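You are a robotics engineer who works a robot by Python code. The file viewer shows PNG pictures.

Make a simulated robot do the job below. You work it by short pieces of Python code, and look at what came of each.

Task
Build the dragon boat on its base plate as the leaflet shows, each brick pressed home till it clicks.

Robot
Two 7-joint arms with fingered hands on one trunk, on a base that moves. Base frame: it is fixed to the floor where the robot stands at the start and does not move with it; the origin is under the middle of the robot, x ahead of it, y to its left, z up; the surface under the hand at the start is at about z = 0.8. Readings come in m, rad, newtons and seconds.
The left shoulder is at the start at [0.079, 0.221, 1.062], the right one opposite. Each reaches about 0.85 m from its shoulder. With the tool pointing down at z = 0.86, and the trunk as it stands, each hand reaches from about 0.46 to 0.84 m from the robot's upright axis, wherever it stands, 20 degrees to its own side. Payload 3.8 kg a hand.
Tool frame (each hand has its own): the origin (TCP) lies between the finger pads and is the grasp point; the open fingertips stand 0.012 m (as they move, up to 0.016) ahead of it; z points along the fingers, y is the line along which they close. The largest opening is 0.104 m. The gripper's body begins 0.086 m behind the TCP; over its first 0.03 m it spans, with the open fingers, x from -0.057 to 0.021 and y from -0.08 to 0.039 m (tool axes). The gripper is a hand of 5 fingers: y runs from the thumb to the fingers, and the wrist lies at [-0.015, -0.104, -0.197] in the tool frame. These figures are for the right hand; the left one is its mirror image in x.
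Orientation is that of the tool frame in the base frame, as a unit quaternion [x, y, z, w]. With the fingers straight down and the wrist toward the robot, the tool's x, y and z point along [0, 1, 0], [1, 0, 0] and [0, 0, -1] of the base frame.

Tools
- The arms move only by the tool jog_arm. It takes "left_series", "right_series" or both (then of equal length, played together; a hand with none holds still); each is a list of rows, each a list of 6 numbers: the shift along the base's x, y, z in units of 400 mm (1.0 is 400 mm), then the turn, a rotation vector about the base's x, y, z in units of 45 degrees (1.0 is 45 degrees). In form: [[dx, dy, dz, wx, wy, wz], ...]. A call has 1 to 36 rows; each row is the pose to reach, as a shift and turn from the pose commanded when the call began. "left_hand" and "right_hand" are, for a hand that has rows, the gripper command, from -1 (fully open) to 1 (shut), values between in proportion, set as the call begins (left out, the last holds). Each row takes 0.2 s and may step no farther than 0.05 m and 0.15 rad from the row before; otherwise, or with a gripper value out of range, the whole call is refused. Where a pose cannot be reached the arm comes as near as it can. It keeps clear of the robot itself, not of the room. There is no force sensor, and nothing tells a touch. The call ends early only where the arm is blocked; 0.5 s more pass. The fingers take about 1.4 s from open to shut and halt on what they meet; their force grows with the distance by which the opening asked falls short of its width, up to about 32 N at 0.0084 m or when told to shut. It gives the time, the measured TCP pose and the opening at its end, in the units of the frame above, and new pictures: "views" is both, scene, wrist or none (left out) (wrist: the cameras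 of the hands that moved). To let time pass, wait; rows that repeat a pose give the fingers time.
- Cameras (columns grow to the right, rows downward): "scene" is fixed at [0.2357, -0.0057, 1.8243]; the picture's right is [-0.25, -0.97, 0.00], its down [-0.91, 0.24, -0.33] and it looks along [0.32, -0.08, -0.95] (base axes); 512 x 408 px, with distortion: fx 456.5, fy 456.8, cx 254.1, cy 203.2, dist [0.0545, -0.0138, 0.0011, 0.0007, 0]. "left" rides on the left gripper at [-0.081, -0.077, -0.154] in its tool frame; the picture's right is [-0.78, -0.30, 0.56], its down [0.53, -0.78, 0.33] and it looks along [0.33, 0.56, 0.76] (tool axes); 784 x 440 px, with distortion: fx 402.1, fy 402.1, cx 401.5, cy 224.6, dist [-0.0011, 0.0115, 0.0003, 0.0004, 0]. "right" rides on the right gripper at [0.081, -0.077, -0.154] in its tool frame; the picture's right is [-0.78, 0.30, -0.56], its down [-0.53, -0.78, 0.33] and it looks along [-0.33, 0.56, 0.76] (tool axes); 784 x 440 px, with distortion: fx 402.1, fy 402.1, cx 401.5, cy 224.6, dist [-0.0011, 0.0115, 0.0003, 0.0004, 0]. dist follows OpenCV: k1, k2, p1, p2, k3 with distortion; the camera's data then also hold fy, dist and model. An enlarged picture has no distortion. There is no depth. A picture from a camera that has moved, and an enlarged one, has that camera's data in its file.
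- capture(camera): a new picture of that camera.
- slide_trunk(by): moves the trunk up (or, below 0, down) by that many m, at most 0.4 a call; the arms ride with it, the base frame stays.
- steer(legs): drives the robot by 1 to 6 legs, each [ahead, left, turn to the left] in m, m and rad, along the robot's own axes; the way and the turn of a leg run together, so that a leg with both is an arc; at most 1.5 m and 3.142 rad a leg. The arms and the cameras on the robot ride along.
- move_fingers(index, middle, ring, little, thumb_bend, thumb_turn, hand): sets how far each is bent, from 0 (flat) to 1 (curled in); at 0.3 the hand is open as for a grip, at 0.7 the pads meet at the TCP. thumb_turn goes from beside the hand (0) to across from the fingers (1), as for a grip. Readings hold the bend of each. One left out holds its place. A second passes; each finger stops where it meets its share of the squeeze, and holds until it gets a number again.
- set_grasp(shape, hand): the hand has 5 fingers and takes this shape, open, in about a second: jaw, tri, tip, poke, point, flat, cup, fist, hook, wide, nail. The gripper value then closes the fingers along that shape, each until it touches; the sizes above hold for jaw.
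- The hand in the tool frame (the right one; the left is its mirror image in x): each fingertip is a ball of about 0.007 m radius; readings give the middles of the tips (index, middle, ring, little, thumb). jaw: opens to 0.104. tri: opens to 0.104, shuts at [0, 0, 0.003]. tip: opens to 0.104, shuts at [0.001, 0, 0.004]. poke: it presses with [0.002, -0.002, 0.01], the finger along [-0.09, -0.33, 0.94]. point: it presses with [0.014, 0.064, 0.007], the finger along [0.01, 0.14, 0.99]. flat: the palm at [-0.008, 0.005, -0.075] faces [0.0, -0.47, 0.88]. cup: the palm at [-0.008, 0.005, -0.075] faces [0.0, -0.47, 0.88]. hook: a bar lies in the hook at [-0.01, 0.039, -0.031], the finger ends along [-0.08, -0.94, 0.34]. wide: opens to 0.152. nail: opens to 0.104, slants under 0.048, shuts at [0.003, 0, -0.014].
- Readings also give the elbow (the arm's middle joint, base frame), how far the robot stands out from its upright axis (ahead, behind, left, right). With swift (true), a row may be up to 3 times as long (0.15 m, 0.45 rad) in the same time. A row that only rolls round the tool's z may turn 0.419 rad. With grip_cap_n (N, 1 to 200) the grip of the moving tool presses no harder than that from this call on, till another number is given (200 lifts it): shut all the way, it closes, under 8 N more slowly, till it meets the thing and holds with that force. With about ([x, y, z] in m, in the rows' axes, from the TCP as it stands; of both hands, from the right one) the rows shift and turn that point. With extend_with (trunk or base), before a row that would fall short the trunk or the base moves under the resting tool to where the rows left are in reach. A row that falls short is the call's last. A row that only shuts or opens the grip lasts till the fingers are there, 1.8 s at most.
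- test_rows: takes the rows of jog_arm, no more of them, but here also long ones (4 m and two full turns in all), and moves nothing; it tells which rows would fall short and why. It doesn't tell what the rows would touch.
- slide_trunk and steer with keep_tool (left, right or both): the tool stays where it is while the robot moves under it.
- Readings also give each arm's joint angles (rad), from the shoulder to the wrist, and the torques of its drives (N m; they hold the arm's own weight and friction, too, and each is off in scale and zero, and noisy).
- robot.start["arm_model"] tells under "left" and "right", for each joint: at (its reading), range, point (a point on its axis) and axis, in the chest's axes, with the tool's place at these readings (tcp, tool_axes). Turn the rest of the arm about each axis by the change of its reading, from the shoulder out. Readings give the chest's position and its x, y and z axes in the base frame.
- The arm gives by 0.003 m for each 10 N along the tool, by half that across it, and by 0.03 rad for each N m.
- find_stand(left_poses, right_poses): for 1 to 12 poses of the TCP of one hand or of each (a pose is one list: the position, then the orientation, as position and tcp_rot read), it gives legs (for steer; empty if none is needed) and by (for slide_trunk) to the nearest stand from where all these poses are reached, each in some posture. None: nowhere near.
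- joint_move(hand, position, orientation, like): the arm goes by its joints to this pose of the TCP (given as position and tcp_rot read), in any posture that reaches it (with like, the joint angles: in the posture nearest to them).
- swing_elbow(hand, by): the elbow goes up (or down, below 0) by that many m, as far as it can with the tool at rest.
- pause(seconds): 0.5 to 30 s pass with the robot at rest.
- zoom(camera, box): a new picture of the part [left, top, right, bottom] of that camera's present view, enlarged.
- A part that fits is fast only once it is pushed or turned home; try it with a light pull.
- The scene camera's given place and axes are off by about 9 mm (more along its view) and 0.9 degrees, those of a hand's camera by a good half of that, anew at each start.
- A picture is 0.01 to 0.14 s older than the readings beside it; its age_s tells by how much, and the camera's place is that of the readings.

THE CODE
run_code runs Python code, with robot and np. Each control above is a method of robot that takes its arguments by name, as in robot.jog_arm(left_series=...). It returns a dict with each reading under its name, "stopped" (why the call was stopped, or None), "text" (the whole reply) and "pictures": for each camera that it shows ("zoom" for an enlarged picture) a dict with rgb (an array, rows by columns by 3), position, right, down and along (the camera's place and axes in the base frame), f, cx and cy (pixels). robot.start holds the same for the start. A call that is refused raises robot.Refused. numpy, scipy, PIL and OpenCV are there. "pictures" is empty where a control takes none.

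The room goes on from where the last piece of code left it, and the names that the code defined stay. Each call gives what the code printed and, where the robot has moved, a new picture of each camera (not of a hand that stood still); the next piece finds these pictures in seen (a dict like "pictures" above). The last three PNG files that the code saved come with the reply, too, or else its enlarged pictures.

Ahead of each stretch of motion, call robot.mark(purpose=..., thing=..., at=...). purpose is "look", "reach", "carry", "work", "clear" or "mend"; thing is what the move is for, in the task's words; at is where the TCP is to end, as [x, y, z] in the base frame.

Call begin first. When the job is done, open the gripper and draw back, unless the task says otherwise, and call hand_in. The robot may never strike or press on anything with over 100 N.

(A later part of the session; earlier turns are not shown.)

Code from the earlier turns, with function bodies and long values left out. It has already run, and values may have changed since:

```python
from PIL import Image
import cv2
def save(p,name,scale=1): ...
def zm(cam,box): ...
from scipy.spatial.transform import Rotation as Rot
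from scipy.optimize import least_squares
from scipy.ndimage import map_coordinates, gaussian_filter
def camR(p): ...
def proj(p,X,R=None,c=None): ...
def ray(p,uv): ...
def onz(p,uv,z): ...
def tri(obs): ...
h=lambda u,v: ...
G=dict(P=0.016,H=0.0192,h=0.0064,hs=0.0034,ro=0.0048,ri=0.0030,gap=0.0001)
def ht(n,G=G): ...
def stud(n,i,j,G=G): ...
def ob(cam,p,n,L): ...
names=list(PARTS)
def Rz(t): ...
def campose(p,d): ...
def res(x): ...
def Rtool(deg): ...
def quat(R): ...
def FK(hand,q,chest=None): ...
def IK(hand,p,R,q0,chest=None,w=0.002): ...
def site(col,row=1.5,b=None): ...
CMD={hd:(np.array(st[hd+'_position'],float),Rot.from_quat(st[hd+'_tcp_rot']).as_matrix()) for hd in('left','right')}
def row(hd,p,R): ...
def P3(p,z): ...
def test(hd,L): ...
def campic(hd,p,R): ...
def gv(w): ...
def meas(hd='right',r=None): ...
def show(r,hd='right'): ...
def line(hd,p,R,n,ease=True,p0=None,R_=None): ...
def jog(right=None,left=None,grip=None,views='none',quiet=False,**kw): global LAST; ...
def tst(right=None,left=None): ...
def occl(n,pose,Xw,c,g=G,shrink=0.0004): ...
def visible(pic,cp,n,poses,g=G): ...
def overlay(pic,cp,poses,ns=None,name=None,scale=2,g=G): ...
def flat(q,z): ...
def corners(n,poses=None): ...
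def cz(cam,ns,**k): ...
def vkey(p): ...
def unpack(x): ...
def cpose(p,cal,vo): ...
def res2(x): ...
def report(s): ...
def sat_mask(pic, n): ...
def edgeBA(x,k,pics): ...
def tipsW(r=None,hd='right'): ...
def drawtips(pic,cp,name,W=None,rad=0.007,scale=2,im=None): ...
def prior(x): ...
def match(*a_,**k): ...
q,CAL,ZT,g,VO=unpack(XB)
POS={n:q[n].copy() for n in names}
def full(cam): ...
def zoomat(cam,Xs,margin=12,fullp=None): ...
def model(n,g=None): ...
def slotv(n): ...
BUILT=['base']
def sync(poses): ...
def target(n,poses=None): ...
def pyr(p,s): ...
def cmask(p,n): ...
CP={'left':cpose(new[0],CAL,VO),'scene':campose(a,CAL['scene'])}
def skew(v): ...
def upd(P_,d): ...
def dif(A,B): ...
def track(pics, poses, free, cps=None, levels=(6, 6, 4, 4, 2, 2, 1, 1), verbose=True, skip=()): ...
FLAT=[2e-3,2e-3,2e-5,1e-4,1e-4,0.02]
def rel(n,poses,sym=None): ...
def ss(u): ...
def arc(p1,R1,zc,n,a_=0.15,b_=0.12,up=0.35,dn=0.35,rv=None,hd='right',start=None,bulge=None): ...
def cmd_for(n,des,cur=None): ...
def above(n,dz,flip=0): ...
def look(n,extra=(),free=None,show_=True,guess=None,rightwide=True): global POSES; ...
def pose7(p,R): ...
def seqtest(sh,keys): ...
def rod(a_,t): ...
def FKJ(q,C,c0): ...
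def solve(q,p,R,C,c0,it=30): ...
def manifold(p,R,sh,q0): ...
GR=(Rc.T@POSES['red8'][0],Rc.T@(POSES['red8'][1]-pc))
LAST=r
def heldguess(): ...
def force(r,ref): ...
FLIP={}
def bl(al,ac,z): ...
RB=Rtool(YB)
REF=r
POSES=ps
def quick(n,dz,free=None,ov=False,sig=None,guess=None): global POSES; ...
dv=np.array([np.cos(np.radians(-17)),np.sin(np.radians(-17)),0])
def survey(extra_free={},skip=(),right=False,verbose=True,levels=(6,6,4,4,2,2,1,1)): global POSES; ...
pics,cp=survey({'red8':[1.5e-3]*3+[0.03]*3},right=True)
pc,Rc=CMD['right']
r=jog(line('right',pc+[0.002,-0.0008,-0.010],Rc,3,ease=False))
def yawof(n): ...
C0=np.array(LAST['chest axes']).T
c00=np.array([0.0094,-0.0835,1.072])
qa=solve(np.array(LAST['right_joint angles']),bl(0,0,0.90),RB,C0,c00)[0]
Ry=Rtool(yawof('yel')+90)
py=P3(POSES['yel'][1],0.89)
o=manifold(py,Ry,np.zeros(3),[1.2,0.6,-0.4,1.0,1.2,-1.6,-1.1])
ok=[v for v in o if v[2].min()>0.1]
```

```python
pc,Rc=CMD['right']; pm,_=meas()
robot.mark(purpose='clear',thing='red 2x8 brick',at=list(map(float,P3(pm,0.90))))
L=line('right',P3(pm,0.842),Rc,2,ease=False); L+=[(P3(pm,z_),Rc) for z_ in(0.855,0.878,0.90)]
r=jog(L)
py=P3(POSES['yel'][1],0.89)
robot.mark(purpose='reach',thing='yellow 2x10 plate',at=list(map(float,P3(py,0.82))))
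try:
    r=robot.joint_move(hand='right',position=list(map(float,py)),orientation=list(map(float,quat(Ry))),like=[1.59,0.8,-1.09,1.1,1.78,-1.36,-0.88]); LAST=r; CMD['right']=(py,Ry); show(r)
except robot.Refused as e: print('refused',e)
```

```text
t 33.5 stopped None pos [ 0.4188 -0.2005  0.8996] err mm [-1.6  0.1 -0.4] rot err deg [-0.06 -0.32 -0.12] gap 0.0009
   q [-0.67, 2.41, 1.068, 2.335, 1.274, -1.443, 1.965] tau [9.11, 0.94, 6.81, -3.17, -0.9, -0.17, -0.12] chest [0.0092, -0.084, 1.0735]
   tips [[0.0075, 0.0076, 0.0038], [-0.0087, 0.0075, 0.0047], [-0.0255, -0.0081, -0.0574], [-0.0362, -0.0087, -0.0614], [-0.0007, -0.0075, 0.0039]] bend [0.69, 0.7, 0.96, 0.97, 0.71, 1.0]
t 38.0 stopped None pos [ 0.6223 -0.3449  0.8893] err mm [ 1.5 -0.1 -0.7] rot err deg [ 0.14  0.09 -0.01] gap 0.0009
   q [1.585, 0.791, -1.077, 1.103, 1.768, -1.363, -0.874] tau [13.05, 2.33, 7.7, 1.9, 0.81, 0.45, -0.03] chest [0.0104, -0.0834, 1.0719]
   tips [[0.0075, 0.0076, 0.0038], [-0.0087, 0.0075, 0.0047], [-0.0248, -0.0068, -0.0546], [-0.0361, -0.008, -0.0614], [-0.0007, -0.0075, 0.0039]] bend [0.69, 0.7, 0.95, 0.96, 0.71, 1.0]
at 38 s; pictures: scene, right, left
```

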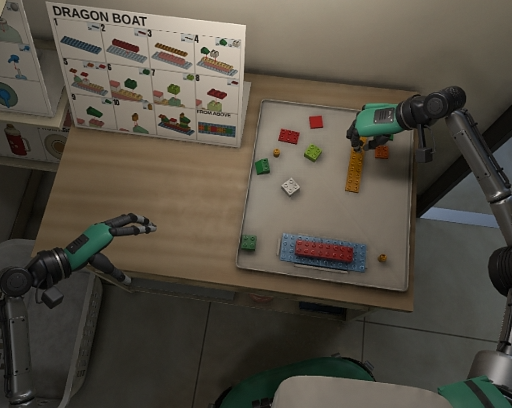

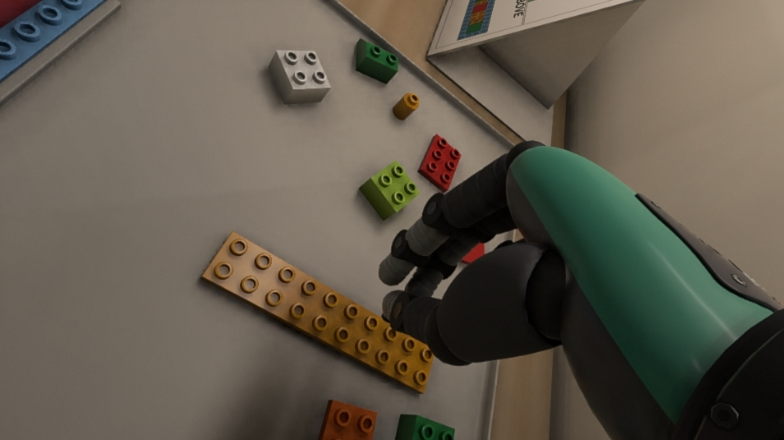

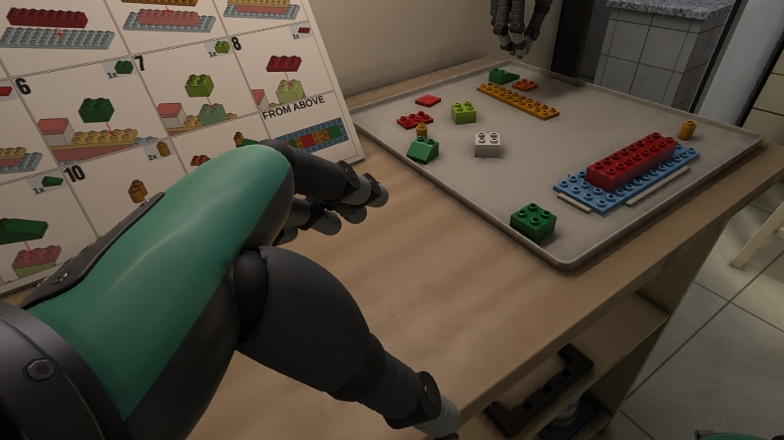

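```python
BUILT.remove('red8'); pics,cp=survey({'red8':[1e-3]*3+[0.02]*3},right=True,verbose=False,levels=(4,4,2,2,1,1)); rel('red8',POSES); BUILT.append('red8'); sync(POSES)
print({n:(POSES[n][1].round(4),yawof(n).round(2)) for n in names})
Ry=Rtool(yawof('yel')+90); pg=P3(POSES['yel'][1],ZT+0.016)-[0.001,0,0]
r=jog(line('right',pg,Ry,7),grip=gv(0.046)); REF=r
p=zoomat('left',tipsW()[[0,1,4]],margin=20); drawtips(p,CP['left'],'a.png',scale=1.5)
p=zoomat('right',tipsW()[[0,1,4]],margin=50); drawtips(p,campose(p,CAL['right']),'b.png',scale=1.5)
```

```text
red8 vs slot (along,across,up) mm [ 0.06 -0.02 -0.03] roll,pitch,yaw deg [ 0.09 -0.   -0.04]
{'base': (array([ 0.4241, -0.2012,  0.8053]), np.float64(-112.31)), 'red8': (array([ 0.4241, -0.2012,  0.8117]), np.float64(-112.31)), 'yel': (array([ 0.6209, -0.3449,  0.8053]), np.float64(-25.92)), 'slope2': (array([ 0.6616, -0.1192,  0.8053]), np.float64(86.62)), 'white': (array([ 0.5925, -0.1708,  0.8053]), np.float64(-155.1)), 'orange': (array([ 0.6292, -0.412 ,  0.8053]), np.float64(-108.05)), 'tile': (array([ 0.7489, -0.281 ,  0.8053]), np.float64(-98.81)), 'green': (array([ 0.4857, -0.0423,  0.8053]), np.float64(-109.17)), 'lime': (array([ 0.6662, -0.2478,  0.8053]), np.float64(-138.75)), 'red3': (array([ 0.7271, -0.2046,  0.8053]), np.float64(-118.01)), 'slope3': (array([ 0.676 , -0.4326,  0.8053]), np.float64(-110.82)), 'rA': (array([ 0.6883, -0.1619,  0.8053]), np.float64(0.0)), 'rB': (array([ 0.3783, -0.3242,  0.8053]), np.float64(-0.0))}
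t 40.2 stopped None pos [ 0.6201 -0.3448  0.8207] err mm [ 0.2  0.1 -0.6] rot err deg [ 0.22 -0.05 -0.21] gap 0.0449
   q [1.477, 0.798, -1.112, 1.101, 1.778, -1.244, -0.942] tau [13.43, 3.05, 7.65, 1.67, 0.8, 0.35, -0.08] chest [0.0106, -0.0833, 1.0718]
   tips [[0.0084, 0.0303, 0.0043], [-0.0095, 0.0302, 0.0036], [-0.0248, -0.0068, -0.0546], [-0.0361, -0.008, -0.0614], [-0.0008, -0.0295, 0.0035]] bend [0.52, 0.53, 0.95, 0.96, 0.54, 1.0]
at 40 s; pictures: scene, right, a.png, b.png
```

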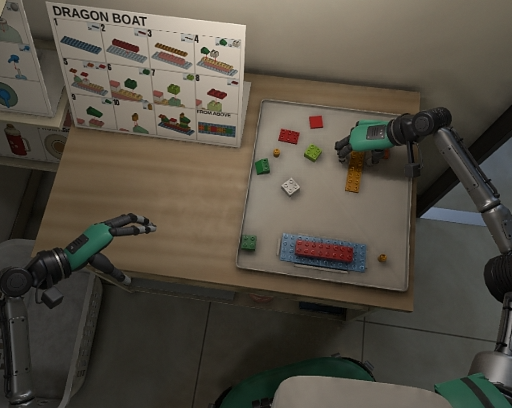

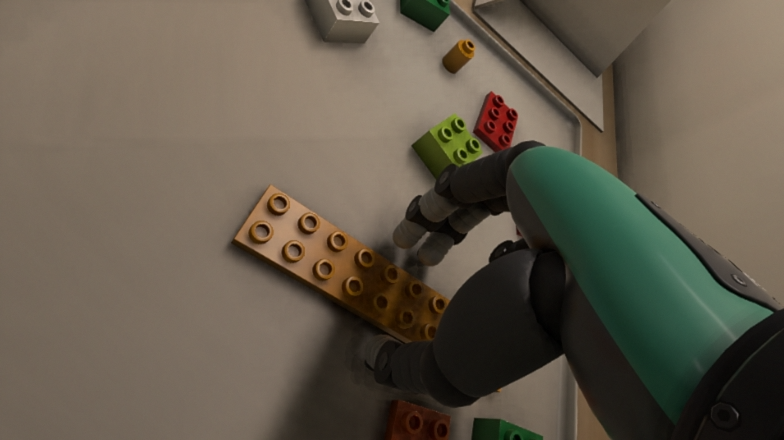

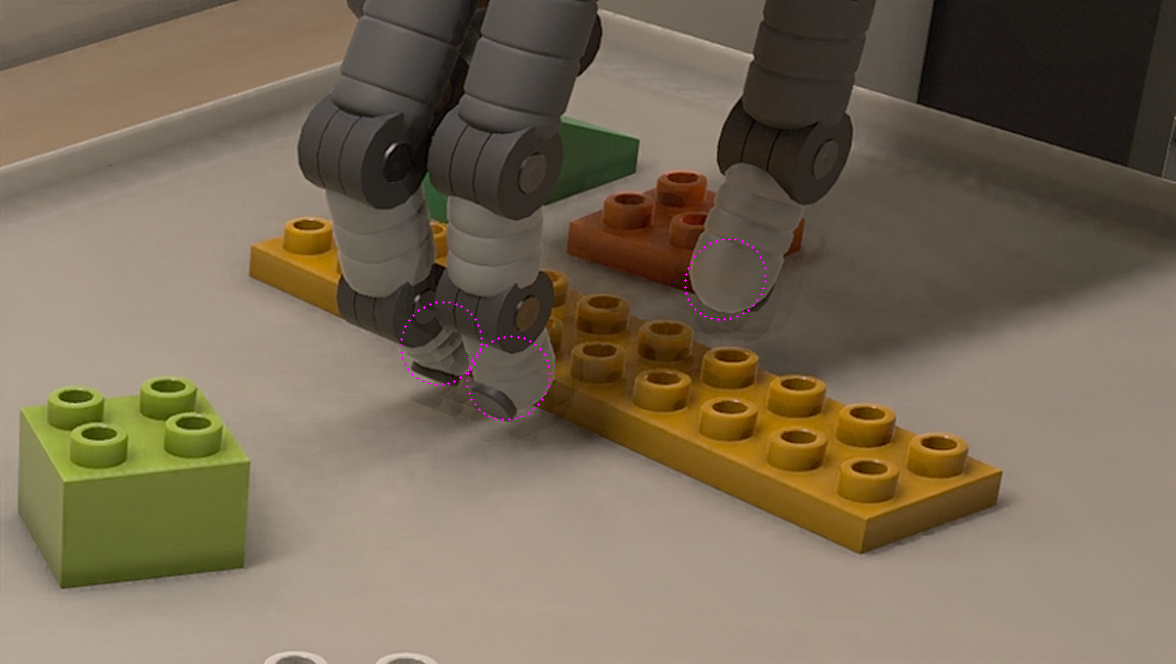

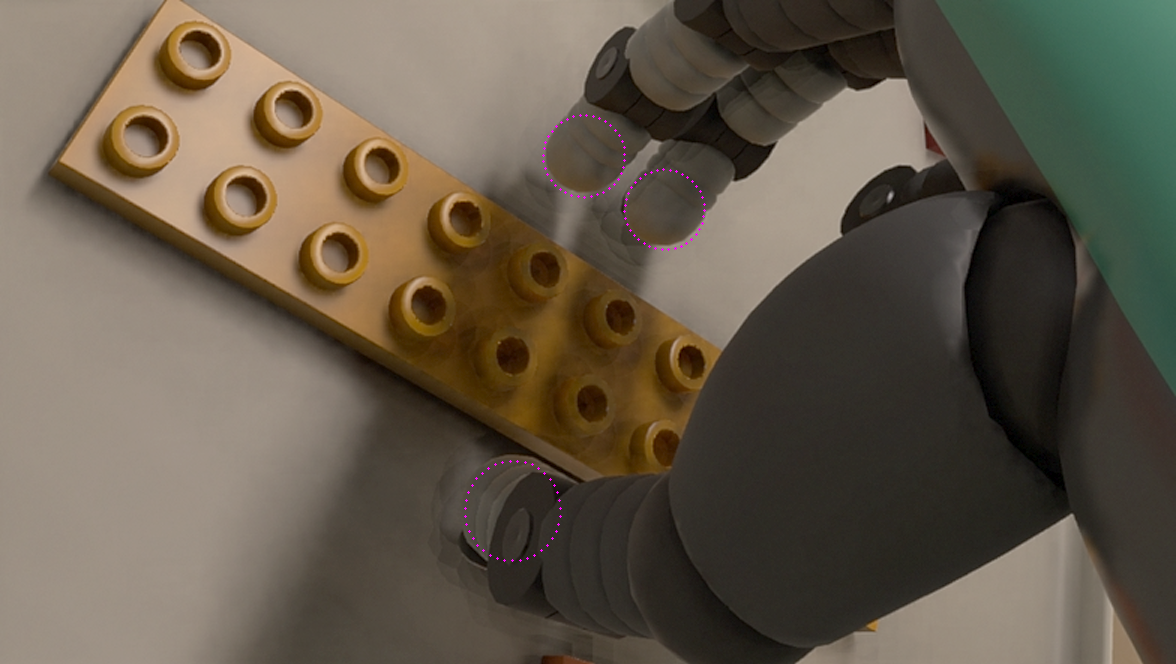

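```python
pc,Rc=CMD['right']; pg=pc-[0,0,0.0045]
r=jog(line('right',pg,Rc,2)); force(r,REF)
r=jog([(pg,Rc)],grip=1.0,grip_cap_n=14); force(r,REF)
quick('yel',0,guess=POSES['yel'],ov=True); print(POSES['yel'][1],Rot.from_matrix(POSES['yel'][0]).as_euler('ZYX',degrees=True))
```

```text
t 40.9 stopped None pos [ 0.6198 -0.3445  0.8148] err mm [-0.1  0.4 -2. ] rot err deg [ 0.22 -0.05 -0.21] gap 0.0449
   q [1.47, 0.796, -1.11, 1.094, 1.778, -1.241, -0.951] tau [13.22, 2.62, 7.77, 1.6, 0.84, 0.42, -0.1] chest [0.0106, -0.0833, 1.0718]
   tips [[0.0084, 0.0303, 0.0043], [-0.0095, 0.0302, 0.0036], [-0.0248, -0.0068, -0.0546], [-0.0361, -0.008, -0.0614], [-0.0008, -0.0295, 0.0035]] bend [0.52, 0.53, 0.95, 0.96, 0.54, 1.0]
force by hand N [ 0.4  0.4 -0.3]
t 42.2 stopped None pos [ 0.6193 -0.3441  0.8181] err mm [-0.6  0.8  1.3] rot err deg [ 0.22 -0.05 -0.21] gap 0.0263
   q [1.47, 0.798, -1.11, 1.101, 1.778, -1.239, -0.948] tau [12.66, 2.72, 7.12, 1.39, 0.59, 0.29, -0.07] chest [0.0105, -0.0832, 1.0718]
   tips [[0.0086, 0.019, 0.0046], [-0.0088, 0.0179, 0.0038], [-0.0248, -0.0068, -0.0546], [-0.0361, -0.008, -0.0614], [0.0004, -0.0239, 0.0035]] bend [0.6, 0.62, 0.95, 0.96, 0.58, 1.0]
force by hand N [ 0.2 -0.  -1.6]
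base [ 0.4241 -0.2011  0.8053] -112.34
yel vs slot (along,across,up) mm [ 59.92 235.48 -24.87] roll,pitch,yaw deg [-0.15  0.06 86.97]
[ 0.6191 -0.3461  0.806 ] [-25.3768   0.1318  -0.064 ]
at 42 s; pictures: scene, right, a.png, b.png
```

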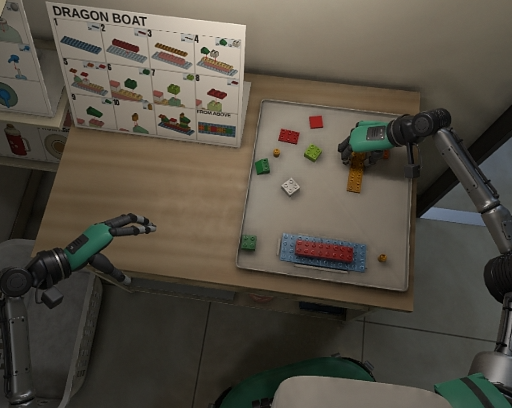

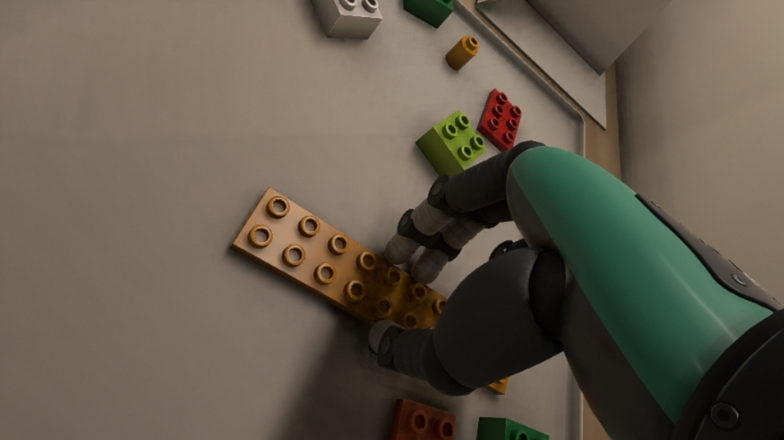

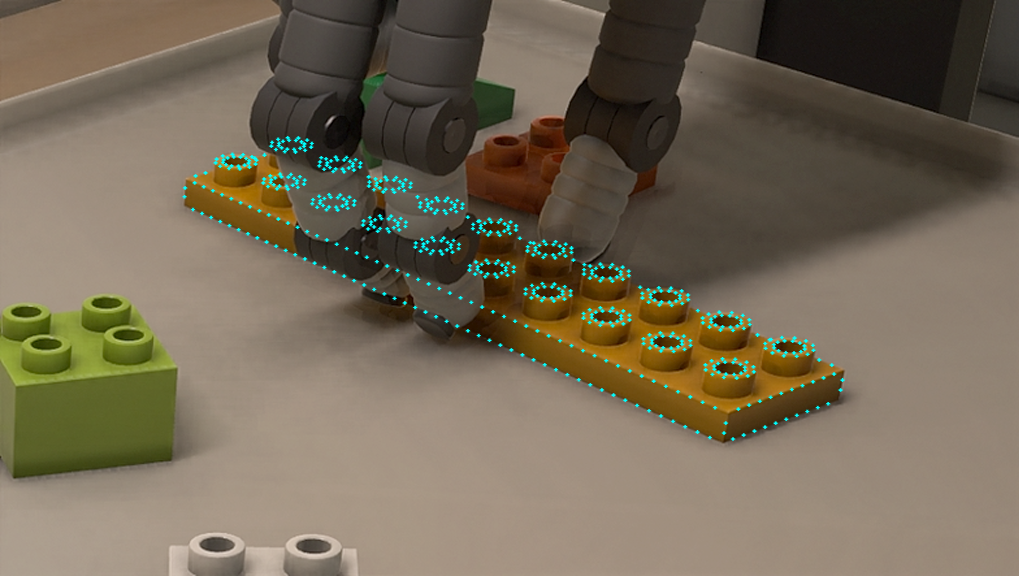

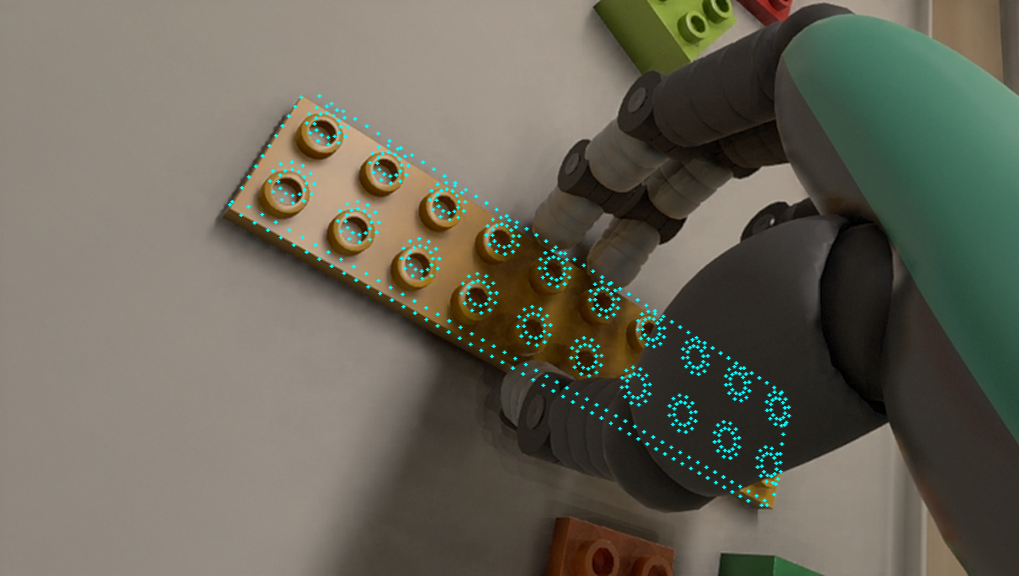

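```python
_sat0=sat_mask
def sat_mask(pic,n):
    if n not in('yel','rA','rB','orange','lime'): return _sat0(pic,n)
    rgb=gaussian_filter(pic['rgb'].astype(np.float32),(1,1,0))+2; s=(rgb.max(-1)-rgb.min(-1))/rgb.max(-1)
    m=(s>0.33)&(rgb.max(-1)>25)
    if n=='lime': m&=rgb[...,1]>rgb[...,0]*0.98
    else: m&=rgb[...,0]>rgb[...,1]*1.1
    m=cv2.dilate(m.astype(np.uint8),np.ones((5,5),np.uint8))
    return lambda uv: m[np.round(uv[:,1]).astype(int),np.round(uv[:,0]).astype(int)]>0
def shiftsearch(pf,cp,n,poses,rng=0.005):
    mm=pf['f']/np.linalg.norm(poses[n][1]-cp[1])/1000; s=max(1,int(round(mm/2.6))); p=pyr(pf,s); K_=int(rng*1000*mm/s)+1
    if 'gx' not in p:
        bl_=gaussian_filter(np.sqrt(p['rgb'].astype(np.float32)/255),(0.9,0.9,0)); p['gy'],p['gx']=np.gradient(bl_,axis=(0,1))
    idx,uv,t2,K=visible(p,cp,n,poses,G)
    if len(idx)<25: return None
    if len(idx)>400: sel=np.random.RandomState(0).permutation(len(idx))[:400]; idx,uv,t2,K=idx[sel],uv[sel],t2[sel],K[sel]
    hh,ww=p['rgb'].shape[:2]; d=np.arange(-K_,K_+1); u=np.round(uv).astype(int)
    U=np.clip(u[:,0,None,None]+d[None,None,:],0,ww-1)+0*d[None,:,None]; V=np.clip(u[:,1,None,None]+d[None,:,None],0,hh-1)+0*d[None,None,:]
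    g_=np.linalg.norm(p['gx'][V,U]*(-t2[:,1])[:,None,None,None]+p['gy'][V,U]*t2[:,0][:,None,None,None],axis=-1)
    mk=cmask(p,n)(np.stack([U.ravel(),V.ravel()],1)).reshape(U.shape)
    sc=(np.minimum(g_,0.04)*mk*np.where(K==0,1,0.6)[:,None,None]).sum(0); j,i=np.unravel_index(sc.argmax(),sc.shape)
    ok=mk[:,j,i]&(g_[:,j,i]>0.012)
    if ok.sum()<20: return None
    return p,idx[ok],uv[ok]+[d[i],d[j]]
def coarse(pics,poses,cp,n,rng=0.005,flat_=False):
    ob_=[(p['cam'],o) for p in pics for o in [shiftsearch(p,cp[p['cam']],n,poses,rng)] if o]
    def f(x): 
        R,t=poses[n]; return np.concatenate([(proj(p,model(n)[0][i]@R.T+t+x,*cp[cn])-uv).ravel()/np.sqrt(len(i)) for cn,(p,i,uv) in ob_]+[x/np.array([.005,.005,1e-5 if flat_ else .003])])
    x=least_squares(f,np.zeros(3),x_scale=1e-3).x; return (poses[n][0],poses[n][1]+x)
def quick(n,dz=0,guess=None,ov=False,sig=None,verbose=False,crs=True,basesig=None):
    global POSES
    C_=corners(n,{n:guess or above(n,dz)}); fr=full('right'); fl=full('left')
    pics=[zoomat('right',C_,margin=35,fullp=fr),zoomat('left',C_,margin=12,fullp=fl),zoomat('left',corners('base'),margin=5,fullp=fl)]
    p=zm('right',[0,0,560,315]); p['cam']='right'; pics.append(p)
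    loose=[m for m in names if m not in BUILT and m!=n and m not in('rB','green')]
    if loose: pics.append(zoomat('left',np.concatenate([corners(m) for m in loose]),margin=5,fullp=fl))
    POSES[n]=guess or above(n,dz,FLIP.get(n,0)); bs=basesig or FLAT
    ps,cp=track(pics,POSES,{'base':bs},verbose=False,skip=(n,),levels=(6,6,4,2,1))
    if guess is None: ps[n]=(target(n,ps)[0]@Rz(np.radians(FLIP.get(n,0))),target(n,ps)[1]+[0,0,dz])
    if crs: ps[n]=coarse(pics[:2],ps,cp,n)
    ps,cp=track(pics,ps,{n:sig or [1.5e-3]*3+[0.04]*3,'base':bs},cps=cp,verbose=verbose,levels=(4,4,2,2,1,1))
    POSES=ps; CP['left']=cp['left']; CP['right']=cp['right']; globals()['LP']=pics
    im1=overlay(pics[1],cp['left'],ps,ns=[n],scale=1.2); im2=overlay(pics[0],cp['right'],ps,ns=[n],scale=1.2)
    Image.fromarray(np.concatenate([im1,im2],0)).save('a.png')
    R,t=ps['base']; print('base',t,np.degrees(np.arctan2(R[1,0],R[0,0])).round(2),'|',n,ps[n][1],Rot.from_matrix(ps[n][0]).as_euler('ZYX',degrees=True).round(2))
    ps2=dict(ps); ps2[n]=(ps[n][0]@Rz(-np.radians(FLIP.get(n,0))),ps[n][1])
    return rel(n,ps2)
def setgr(n):
    global GR
    pc,Rc=CMD['right']; GR=(Rc.T@POSES[n][0],Rc.T@(POSES[n][1]-pc))
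quick('yel',guess=POSES['yel']); setgr('yel')
pc,Rc=CMD['right']
robot.mark(purpose='carry',thing='yellow 2x10 plate',at=list(map(float,bl(0,0,0.853))))
r=jog(line('right',pc+[0,0,0.024],Rc,3,ease=False)); quick('yel',guess=heldguess(),verbose=True)
```

```text
base [ 0.424  -0.2011  0.8053] -112.35 | yel [ 0.6196 -0.3477  0.8053] [-25.14   0.    -0.12]
yel vs slot (along,across,up) mm [ 61.16 236.66 -25.58] roll,pitch,yaw deg [-0.09 -0.08 87.21]
t 43.3 stopped None pos [ 0.6199 -0.3455  0.8418] err mm [-0.  -0.6  1. ] rot err deg [ 0.14  0.09 -0.1 ] gap 0.0107
   q [1.503, 0.803, -1.096, 1.114, 1.773, -1.279, -0.92] tau [12.91, 3.04, 7.85, 1.67, 0.68, 0.4, -0.07] chest [0.0106, -0.0834, 1.0718]
   tips [[0.0088, 0.0107, 0.0044], [-0.0086, 0.0132, 0.0034], [-0.025, -0.0067, -0.0561], [-0.0361, -0.008, -0.0614], [0.0004, -0.0136, 0.0029]] bend [0.67, 0.66, 0.95, 0.96, 0.65, 1.0]
inliers {'r:yel': '148/528', 'r:orange': '62/64', 'r:tile': '22/43', 'r:lime': '195/240', 'r:red3': '206/247', 'r:slope3': '21/22', 'l:yel': '234/584', 'l:orange': '80/172', 'l:lime': '249/263', 'l:slope3': '14/16', 'l:base': '631/639', 'l:red8': '519/528', 'l:green': '19/19', 'l:rB': '13/13', 'r:slope2': '87/94', 'r:white': '111/120', 'r:rA': '53/59', 'l:slope2': '113/117', 'l:white': '134/137', 'l:tile': '66/66', 'l:red3': '191/207', 'l:rA': '45/46'}
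   left moved mm [ 0.12 -0.2  -0.01] deg [ 0.01  0.   -0.  ] sd [0.19 0.15 0.18] [0.01 0.01 0.02]
   right moved mm [-0.99 -1.59 -0.35] deg [-0.08  0.14 -0.04] sd [0.19 0.24 0.2 ] [0.05 0.05 0.03]
   yel moved mm [ 0.24  0.02 -0.72] deg [-0.83  0.12 -0.05] sd [0.09 0.11 0.07] [0.23 0.13 0.08]
   base moved mm [ 0.   -0.01 -0.  ] deg [ 0. -0.  0.] sd [0.08 0.12 0.02] [0.01 0.01 0.03]
base [ 0.424  -0.201   0.8053] -112.35 | yel [ 0.6214 -0.3498  0.822 ] [-25.19  -0.24  -0.92]
yel vs slot (along,across,up) mm [ 62.48 239.2   -8.93] roll,pitch,yaw deg [-0.54 -0.89 87.16]
at 43 s; pictures: scene, right, a.png
```

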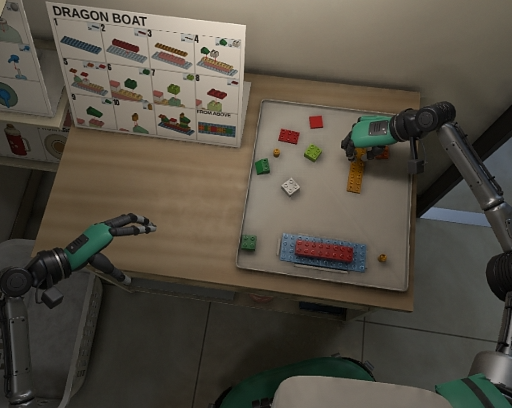

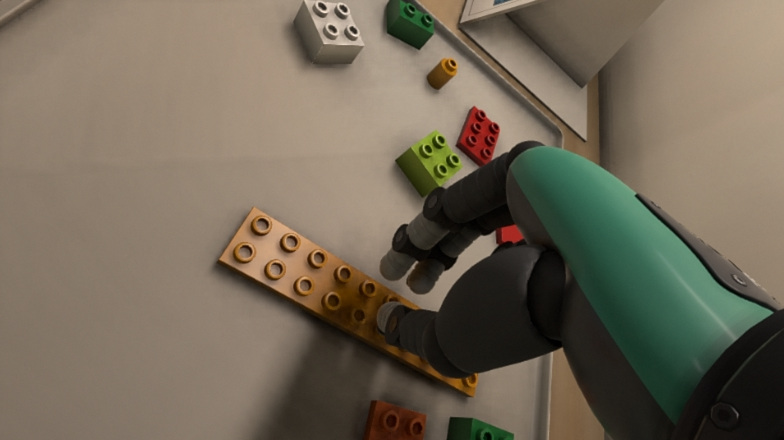

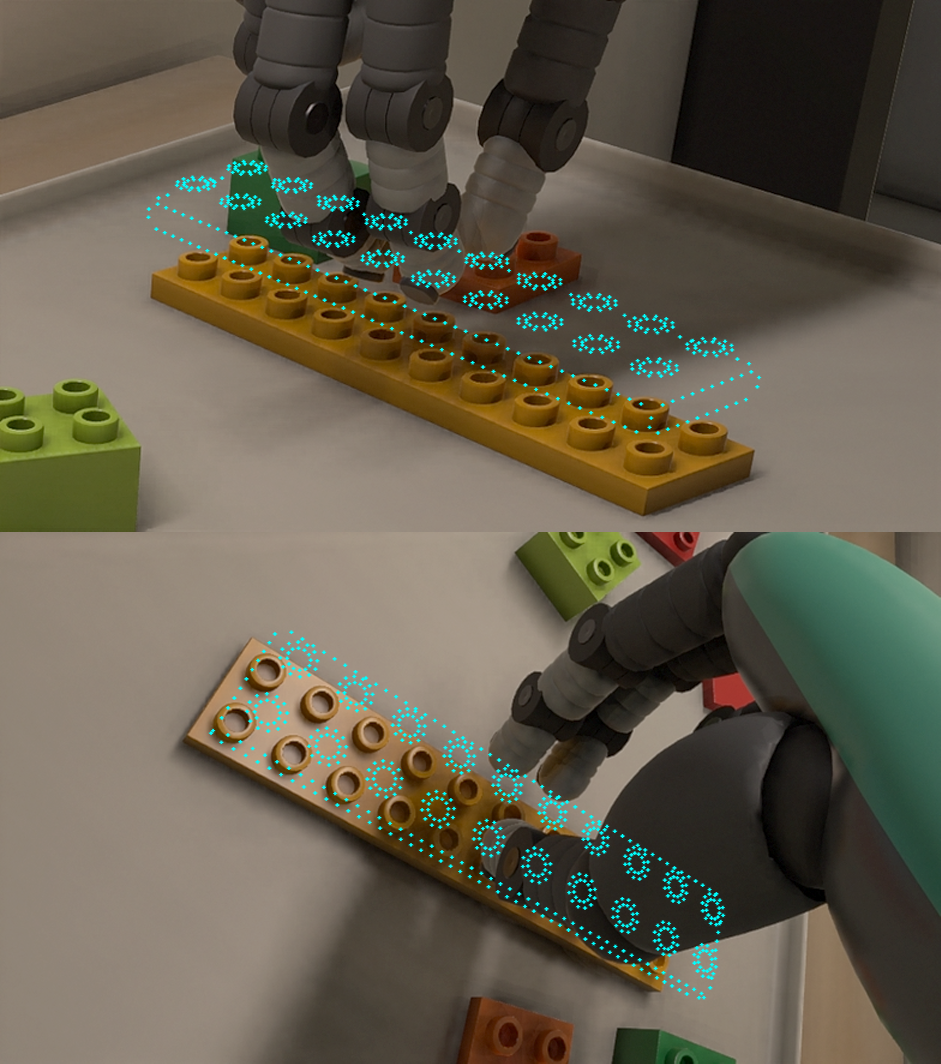

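```python
POSES['yel']=flat([0.6196,-0.3477,np.radians(-25.14)],ZT); quick('yel',guess=POSES['yel'],sig=FLAT)
pc,Rc=CMD['right']; Ry=Rtool(yawof('yel')+90)
robot.mark(purpose='mend',thing='yellow 2x10 plate',at=list(map(float,P3(POSES['yel'][1],0.815))))
r=robot.set_grasp(shape='nail',hand='right'); LAST=r; show(r)
pg=P3(POSES['yel'][1],0.830)
r=jog(line('right',pg,Ry,5),grip=gv(0.042)); REF=r
p=zoomat('left',tipsW()[[0,4]],margin=20); drawtips(p,CP['left'],'a.png',scale=1.5,W=tipsW()[[0,4]])
p=zoomat('right',tipsW()[[0,4]],margin=50); drawtips(p,campose(p,CAL['right']),'b.png',scale=1.5,W=tipsW()[[0,4]])
```

```text
base [ 0.424  -0.201   0.8053] -112.35 | yel [ 0.619  -0.3478  0.8051] [-25.4   0.   -0. ]
yel vs slot (along,across,up) mm [ 61.62 236.19 -25.77] roll,pitch,yaw deg [ 0.    0.   86.95]
t 44.5 stopped None pos [ 0.6203 -0.3441  0.8411] err mm [0.4 0.8 0.3] rot err deg [ 0.03  0.11 -0.1 ] gap 0.0951
   q [1.504, 0.801, -1.096, 1.11, 1.772, -1.281, -0.92] tau [13.33, 2.35, 7.7, 1.52, 0.76, 0.36, -0.08] chest [0.0105, -0.0833, 1.0718]
   tips [[0.0005, 0.0533, 0.0048], [-0.009, -0.0044, -0.0463], [-0.025, -0.0067, -0.0561], [-0.0361, -0.008, -0.0614], [-0.0009, -0.0571, 0.0026]] bend [0.33, 0.92, 0.95, 0.96, 0.34, 0.98]
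t 45.8 stopped None pos [ 0.6191 -0.3466  0.8306] err mm [0.1 1.2 0.6] rot err deg [ 0.11 -0.03 -0.14] gap 0.0436
   q [1.482, 0.801, -1.093, 1.101, 1.775, -1.272, -0.949] tau [13.22, 2.4, 7.68, 1.62, 0.73, 0.39, -0.08] chest [0.0106, -0.0833, 1.0718]
   tips [[0.0006, 0.029, -0.0139], [-0.009, -0.0043, -0.0481], [-0.025, -0.0067, -0.0561], [-0.0361, -0.008, -0.0614], [0.0013, -0.029, -0.0154]] bend [0.62, 0.93, 0.95, 0.96, 0.41, 1.0]
at 46 s; pictures: scene, right, a.png, b.png
```

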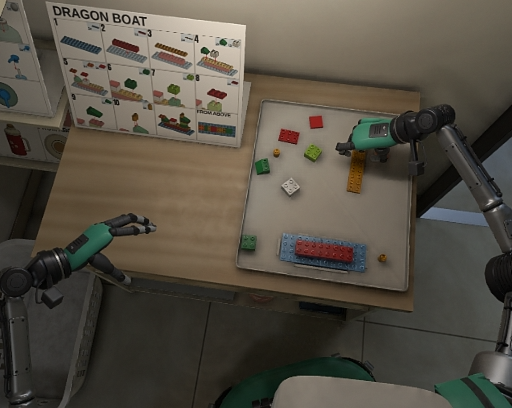

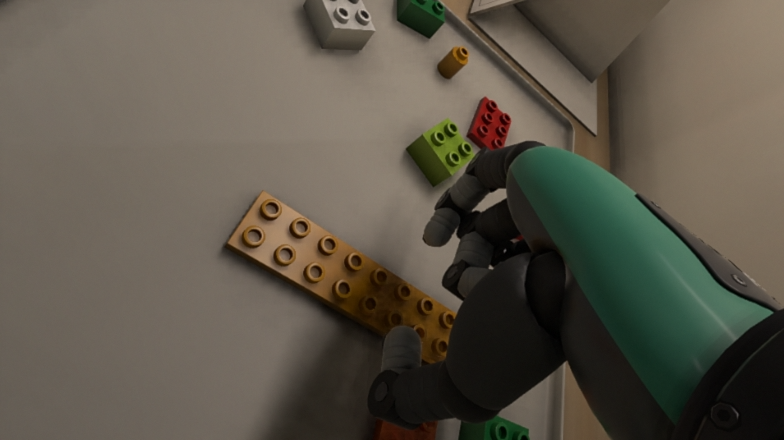

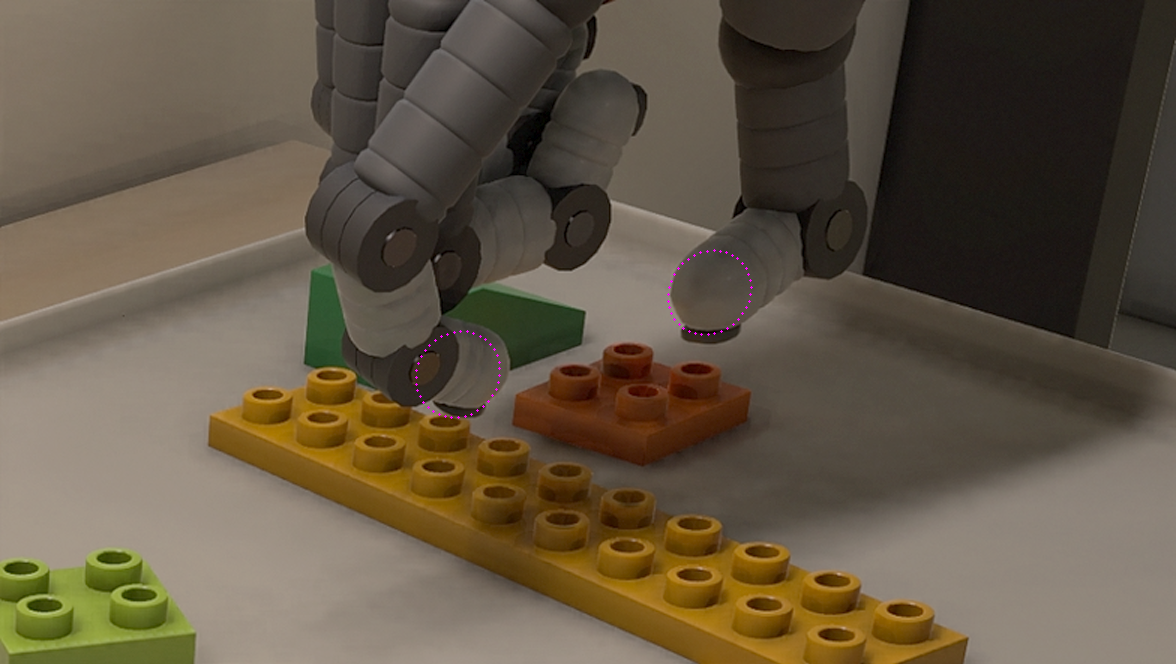

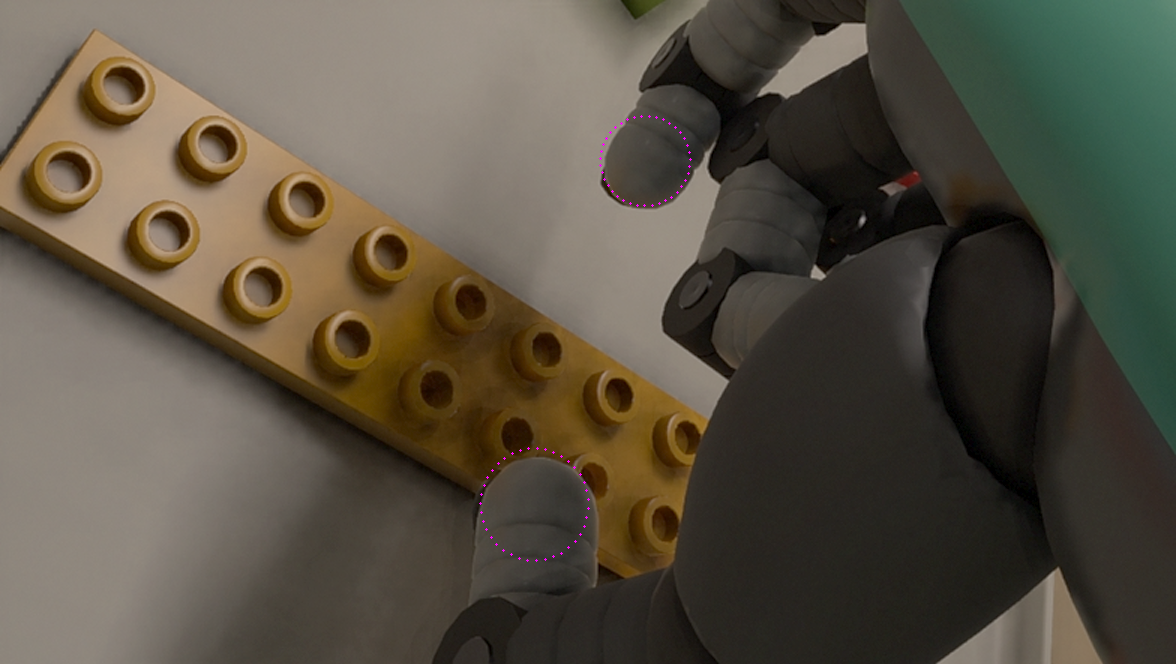

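```python
def tipmid(r=None): T=np.array((r or LAST)['right_fingertips']); return (T[0]+T[4])/2
pg=P3(POSES['yel'][1],ZT+0.004)-Ry@tipmid()-[0,0.0008,0]; print(pg)
r=jog(line('right',pg,Ry,5)); force(r,REF)
r=jog([(pg,Ry)],grip=1.0,grip_cap_n=5); force(r,REF)
quick('yel',guess=POSES['yel'])
p=zoomat('left',tipsW()[[0,4]],margin=10); save(p,'b.png',1.5)
p=zoomat('right',tipsW()[[0,4]],margin=30); save(p,'c.png',1.5)
```

```text
[ 0.6199 -0.3491  0.7947]
t 47.3 stopped None pos [ 0.6202 -0.3487  0.7972] err mm [0.3 0.4 2.5] rot err deg [ 0.22 -0.05 -0.25] gap 0.0423
   q [1.426, 0.78, -1.086, 1.063, 1.77, -1.229, -0.998] tau [11.89, 2.42, 5.95, 1.16, 0.19, 0.22, -0.14] chest [0.0099, -0.0832, 1.0719]
   tips [[0.001, 0.0278, -0.0138], [-0.009, -0.0043, -0.0481], [-0.025, -0.0067, -0.0561], [-0.0361, -0.008, -0.0614], [0.0013, -0.029, -0.0154]] bend [0.64, 0.93, 0.95, 0.96, 0.41, 1.0]
force by hand N [ 0.2 -0.5 -3.7]
t 48.0 stopped None pos [ 0.6205 -0.3482  0.7968] err mm [0.6 0.9 2.1] rot err deg [ 0.34 -0.08 -0.14] gap 0.0322
   q [1.426, 0.78, -1.086, 1.063, 1.77, -1.227, -0.998] tau [11.79, 3.53, 5.96, 1.34, 0.09, 0.15, -0.11] chest [0.0102, -0.0831, 1.0718]
   tips [[0.0018, 0.0205, -0.0141], [-0.009, -0.0043, -0.0481], [-0.025, -0.0067, -0.0561], [-0.0361, -0.008, -0.0614], [0.0022, -0.0246, -0.015]] bend [0.71, 0.93, 0.95, 0.96, 0.47, 1.0]
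force by hand N [-0.4 -1.4 -3.2]
base [ 0.424  -0.2011  0.8053] -112.36 | yel [ 0.6189 -0.348   0.8052] [-25.38  -0.    -0.11]
yel vs slot (along,across,up) mm [ 61.72 236.1  -25.73] roll,pitch,yaw deg [-0.08 -0.08 86.98]
at 48 s; pictures: scene, right, a.png, b.png, c.png
```

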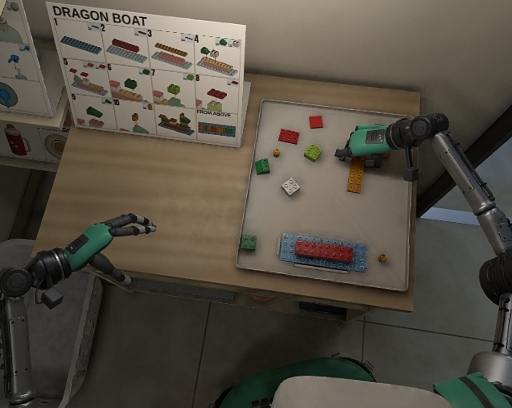

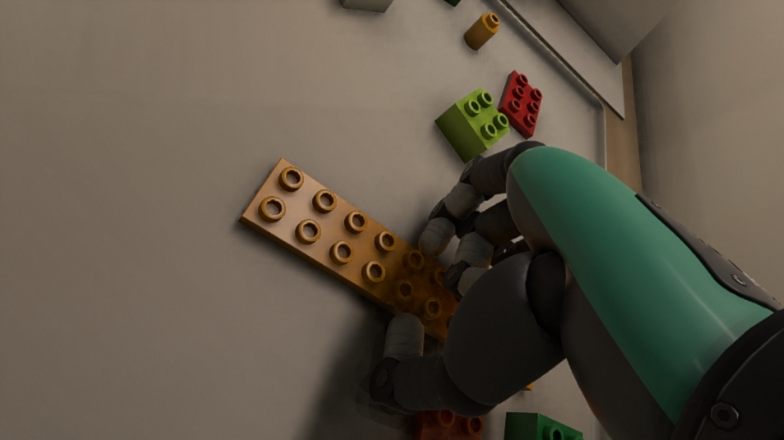

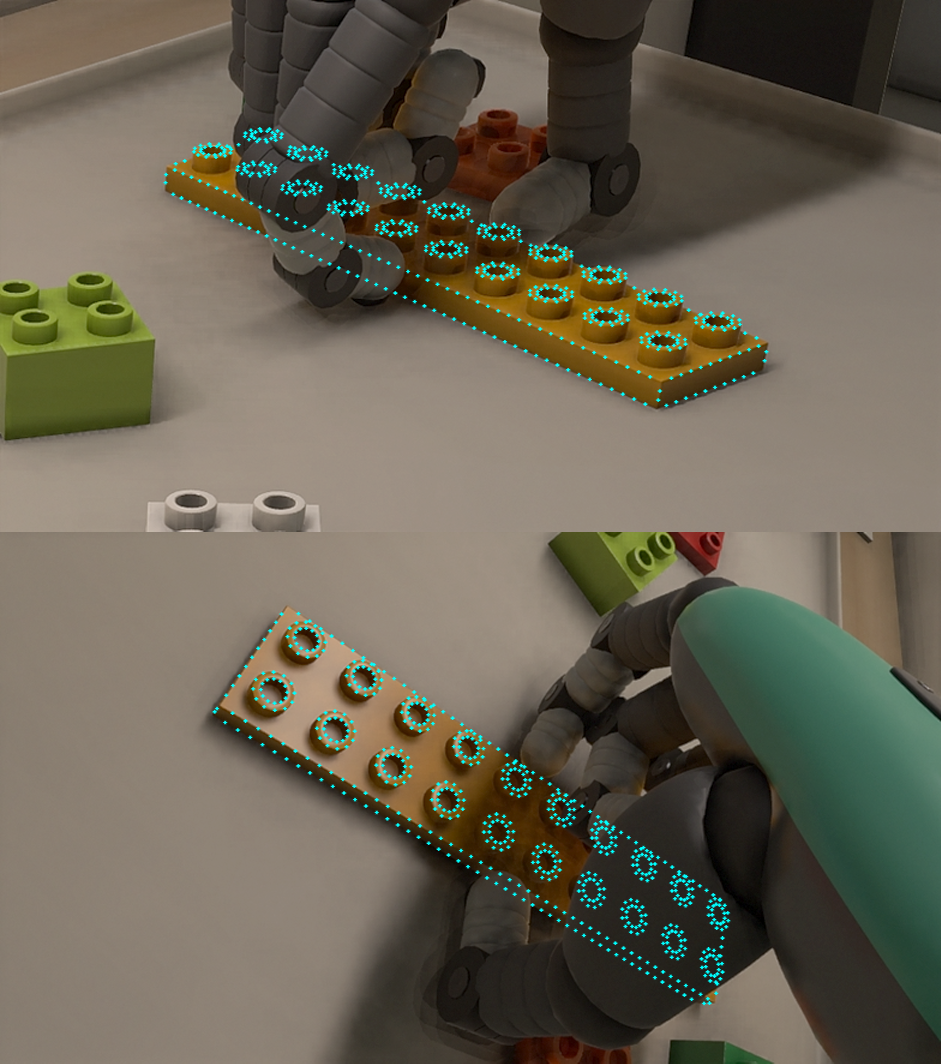

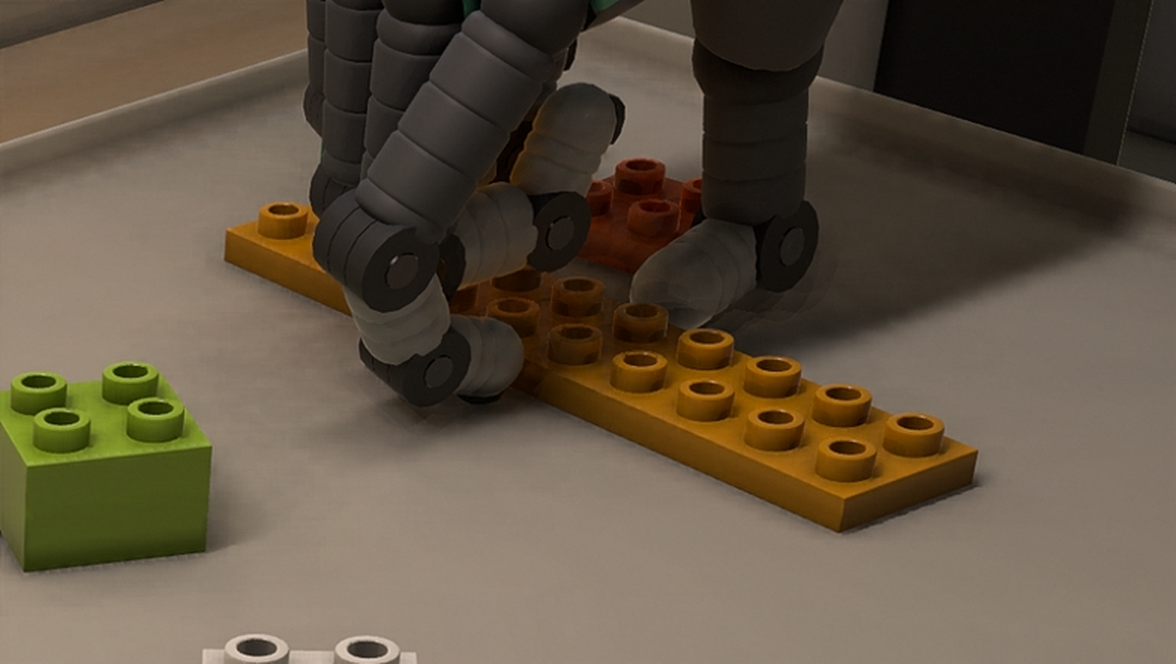

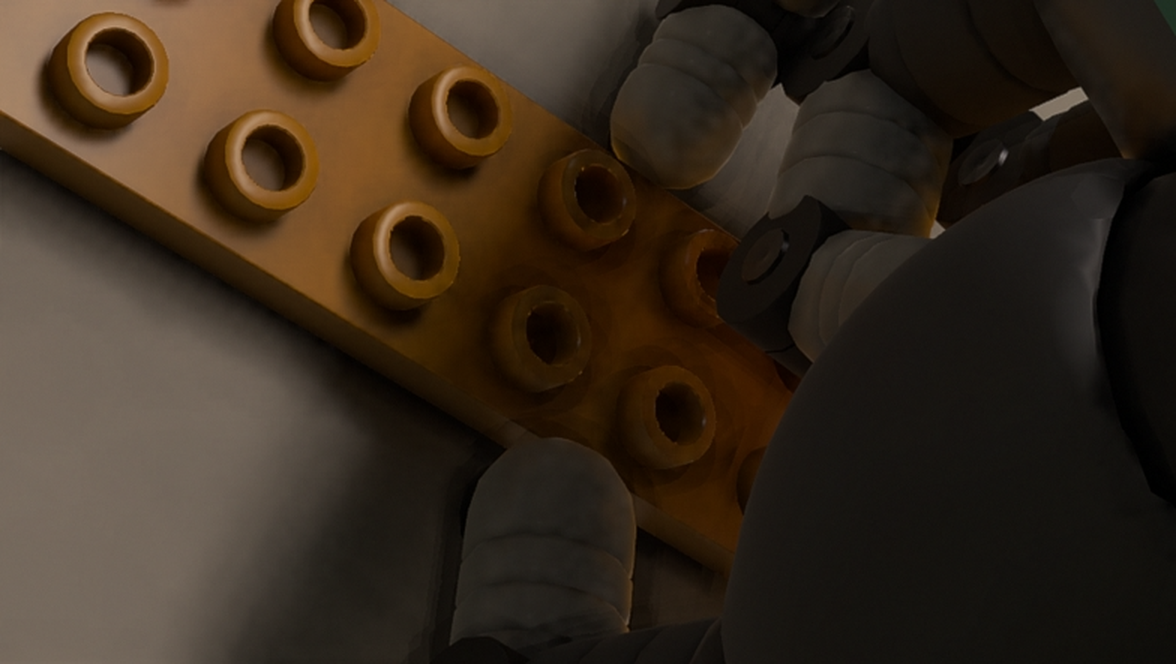

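```python
pc,Rc=CMD['right']; pm,_=meas()
robot.mark(purpose='carry',thing='yellow 2x10 plate',at=list(map(float,bl(0,0,0.83))))
r=jog([(pc+[0,0,d],Rc) for d in(0.001,0.005,0.011,0.018)]); force(r,REF)
quick('yel',guess=(POSES['yel'][0],POSES['yel'][1]+[0,0,meas()[0][2]-pm[2]]),verbose=True)
```

```text
t 49.3 stopped None pos [ 0.6204 -0.3499  0.8126] err mm [ 0.5 -0.8 -0.1] rot err deg [ 0.11 -0.03 -0.25] gap 0.0264
   q [1.47, 0.796, -1.121, 1.079, 1.792, -1.239, -0.979] tau [13.53, 2.36, 7.87, 1.29, 0.86, 0.31, -0.09] chest [0.0105, -0.0833, 1.0721]
   tips [[0.0025, 0.0201, -0.014], [-0.0091, -0.0027, -0.0571], [-0.0251, -0.0063, -0.0635], [-0.037, -0.0069, -0.0687], [0.002, -0.0222, -0.0152]] bend [0.71, 0.99, 1.0, 1.0, 0.5, 1.0]
force by hand N [-0.4 -0.2  0.7]
inliers {'r:yel': '239/722', 'r:orange': '18/26', 'r:lime': '240/251', 'r:red3': '255/280', 'r:slope3': '13/15', 'l:yel': '352/923', 'l:orange': '106/178', 'l:lime': '257/275', 'l:slope3': '20/21', 'l:base': '628/639', 'l:red8': '516/528', 'l:green': '19/19', 'l:rB': '11/13', 'r:slope2': '13/13', 'r:white': '12/14', 'r:rA': '49/58', 'l:slope2': '114/117', 'l:white': '132/136', 'l:tile': '65/66', 'l:red3': '190/207', 'l:rA': '44/46'}
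   left moved mm [ 0.29 -0.25  0.02] deg [0.02 0.01 0.  ] sd [0.18 0.14 0.18] [0.01 0.01 0.01]
   right moved mm [ 0.25 -0.41  0.3 ] deg [ 0.02 -0.03 -0.11] sd [0.18 0.24 0.21] [0.05 0.06 0.04]
   yel moved mm [ 0.6  -0.33  0.18] deg [-0.06 -0.24  0.25] sd [0.08 0.11 0.06] [0.19 0.11 0.08]
   base moved mm [0. 0. 0.] deg [ 0. -0.  0.] sd [0.08 0.12 0.02] [0.01 0.01 0.03]
base [ 0.4239 -0.2011  0.8053] -112.35 | yel [ 0.6194 -0.3515  0.8174] [-25.13  -0.24  -0.06]
yel vs slot (along,across,up) mm [ 64.8  237.99 -13.5 ] roll,pitch,yaw deg [ 0.14 -0.24 87.23]
at 49 s; pictures: scene, right, a.png
```

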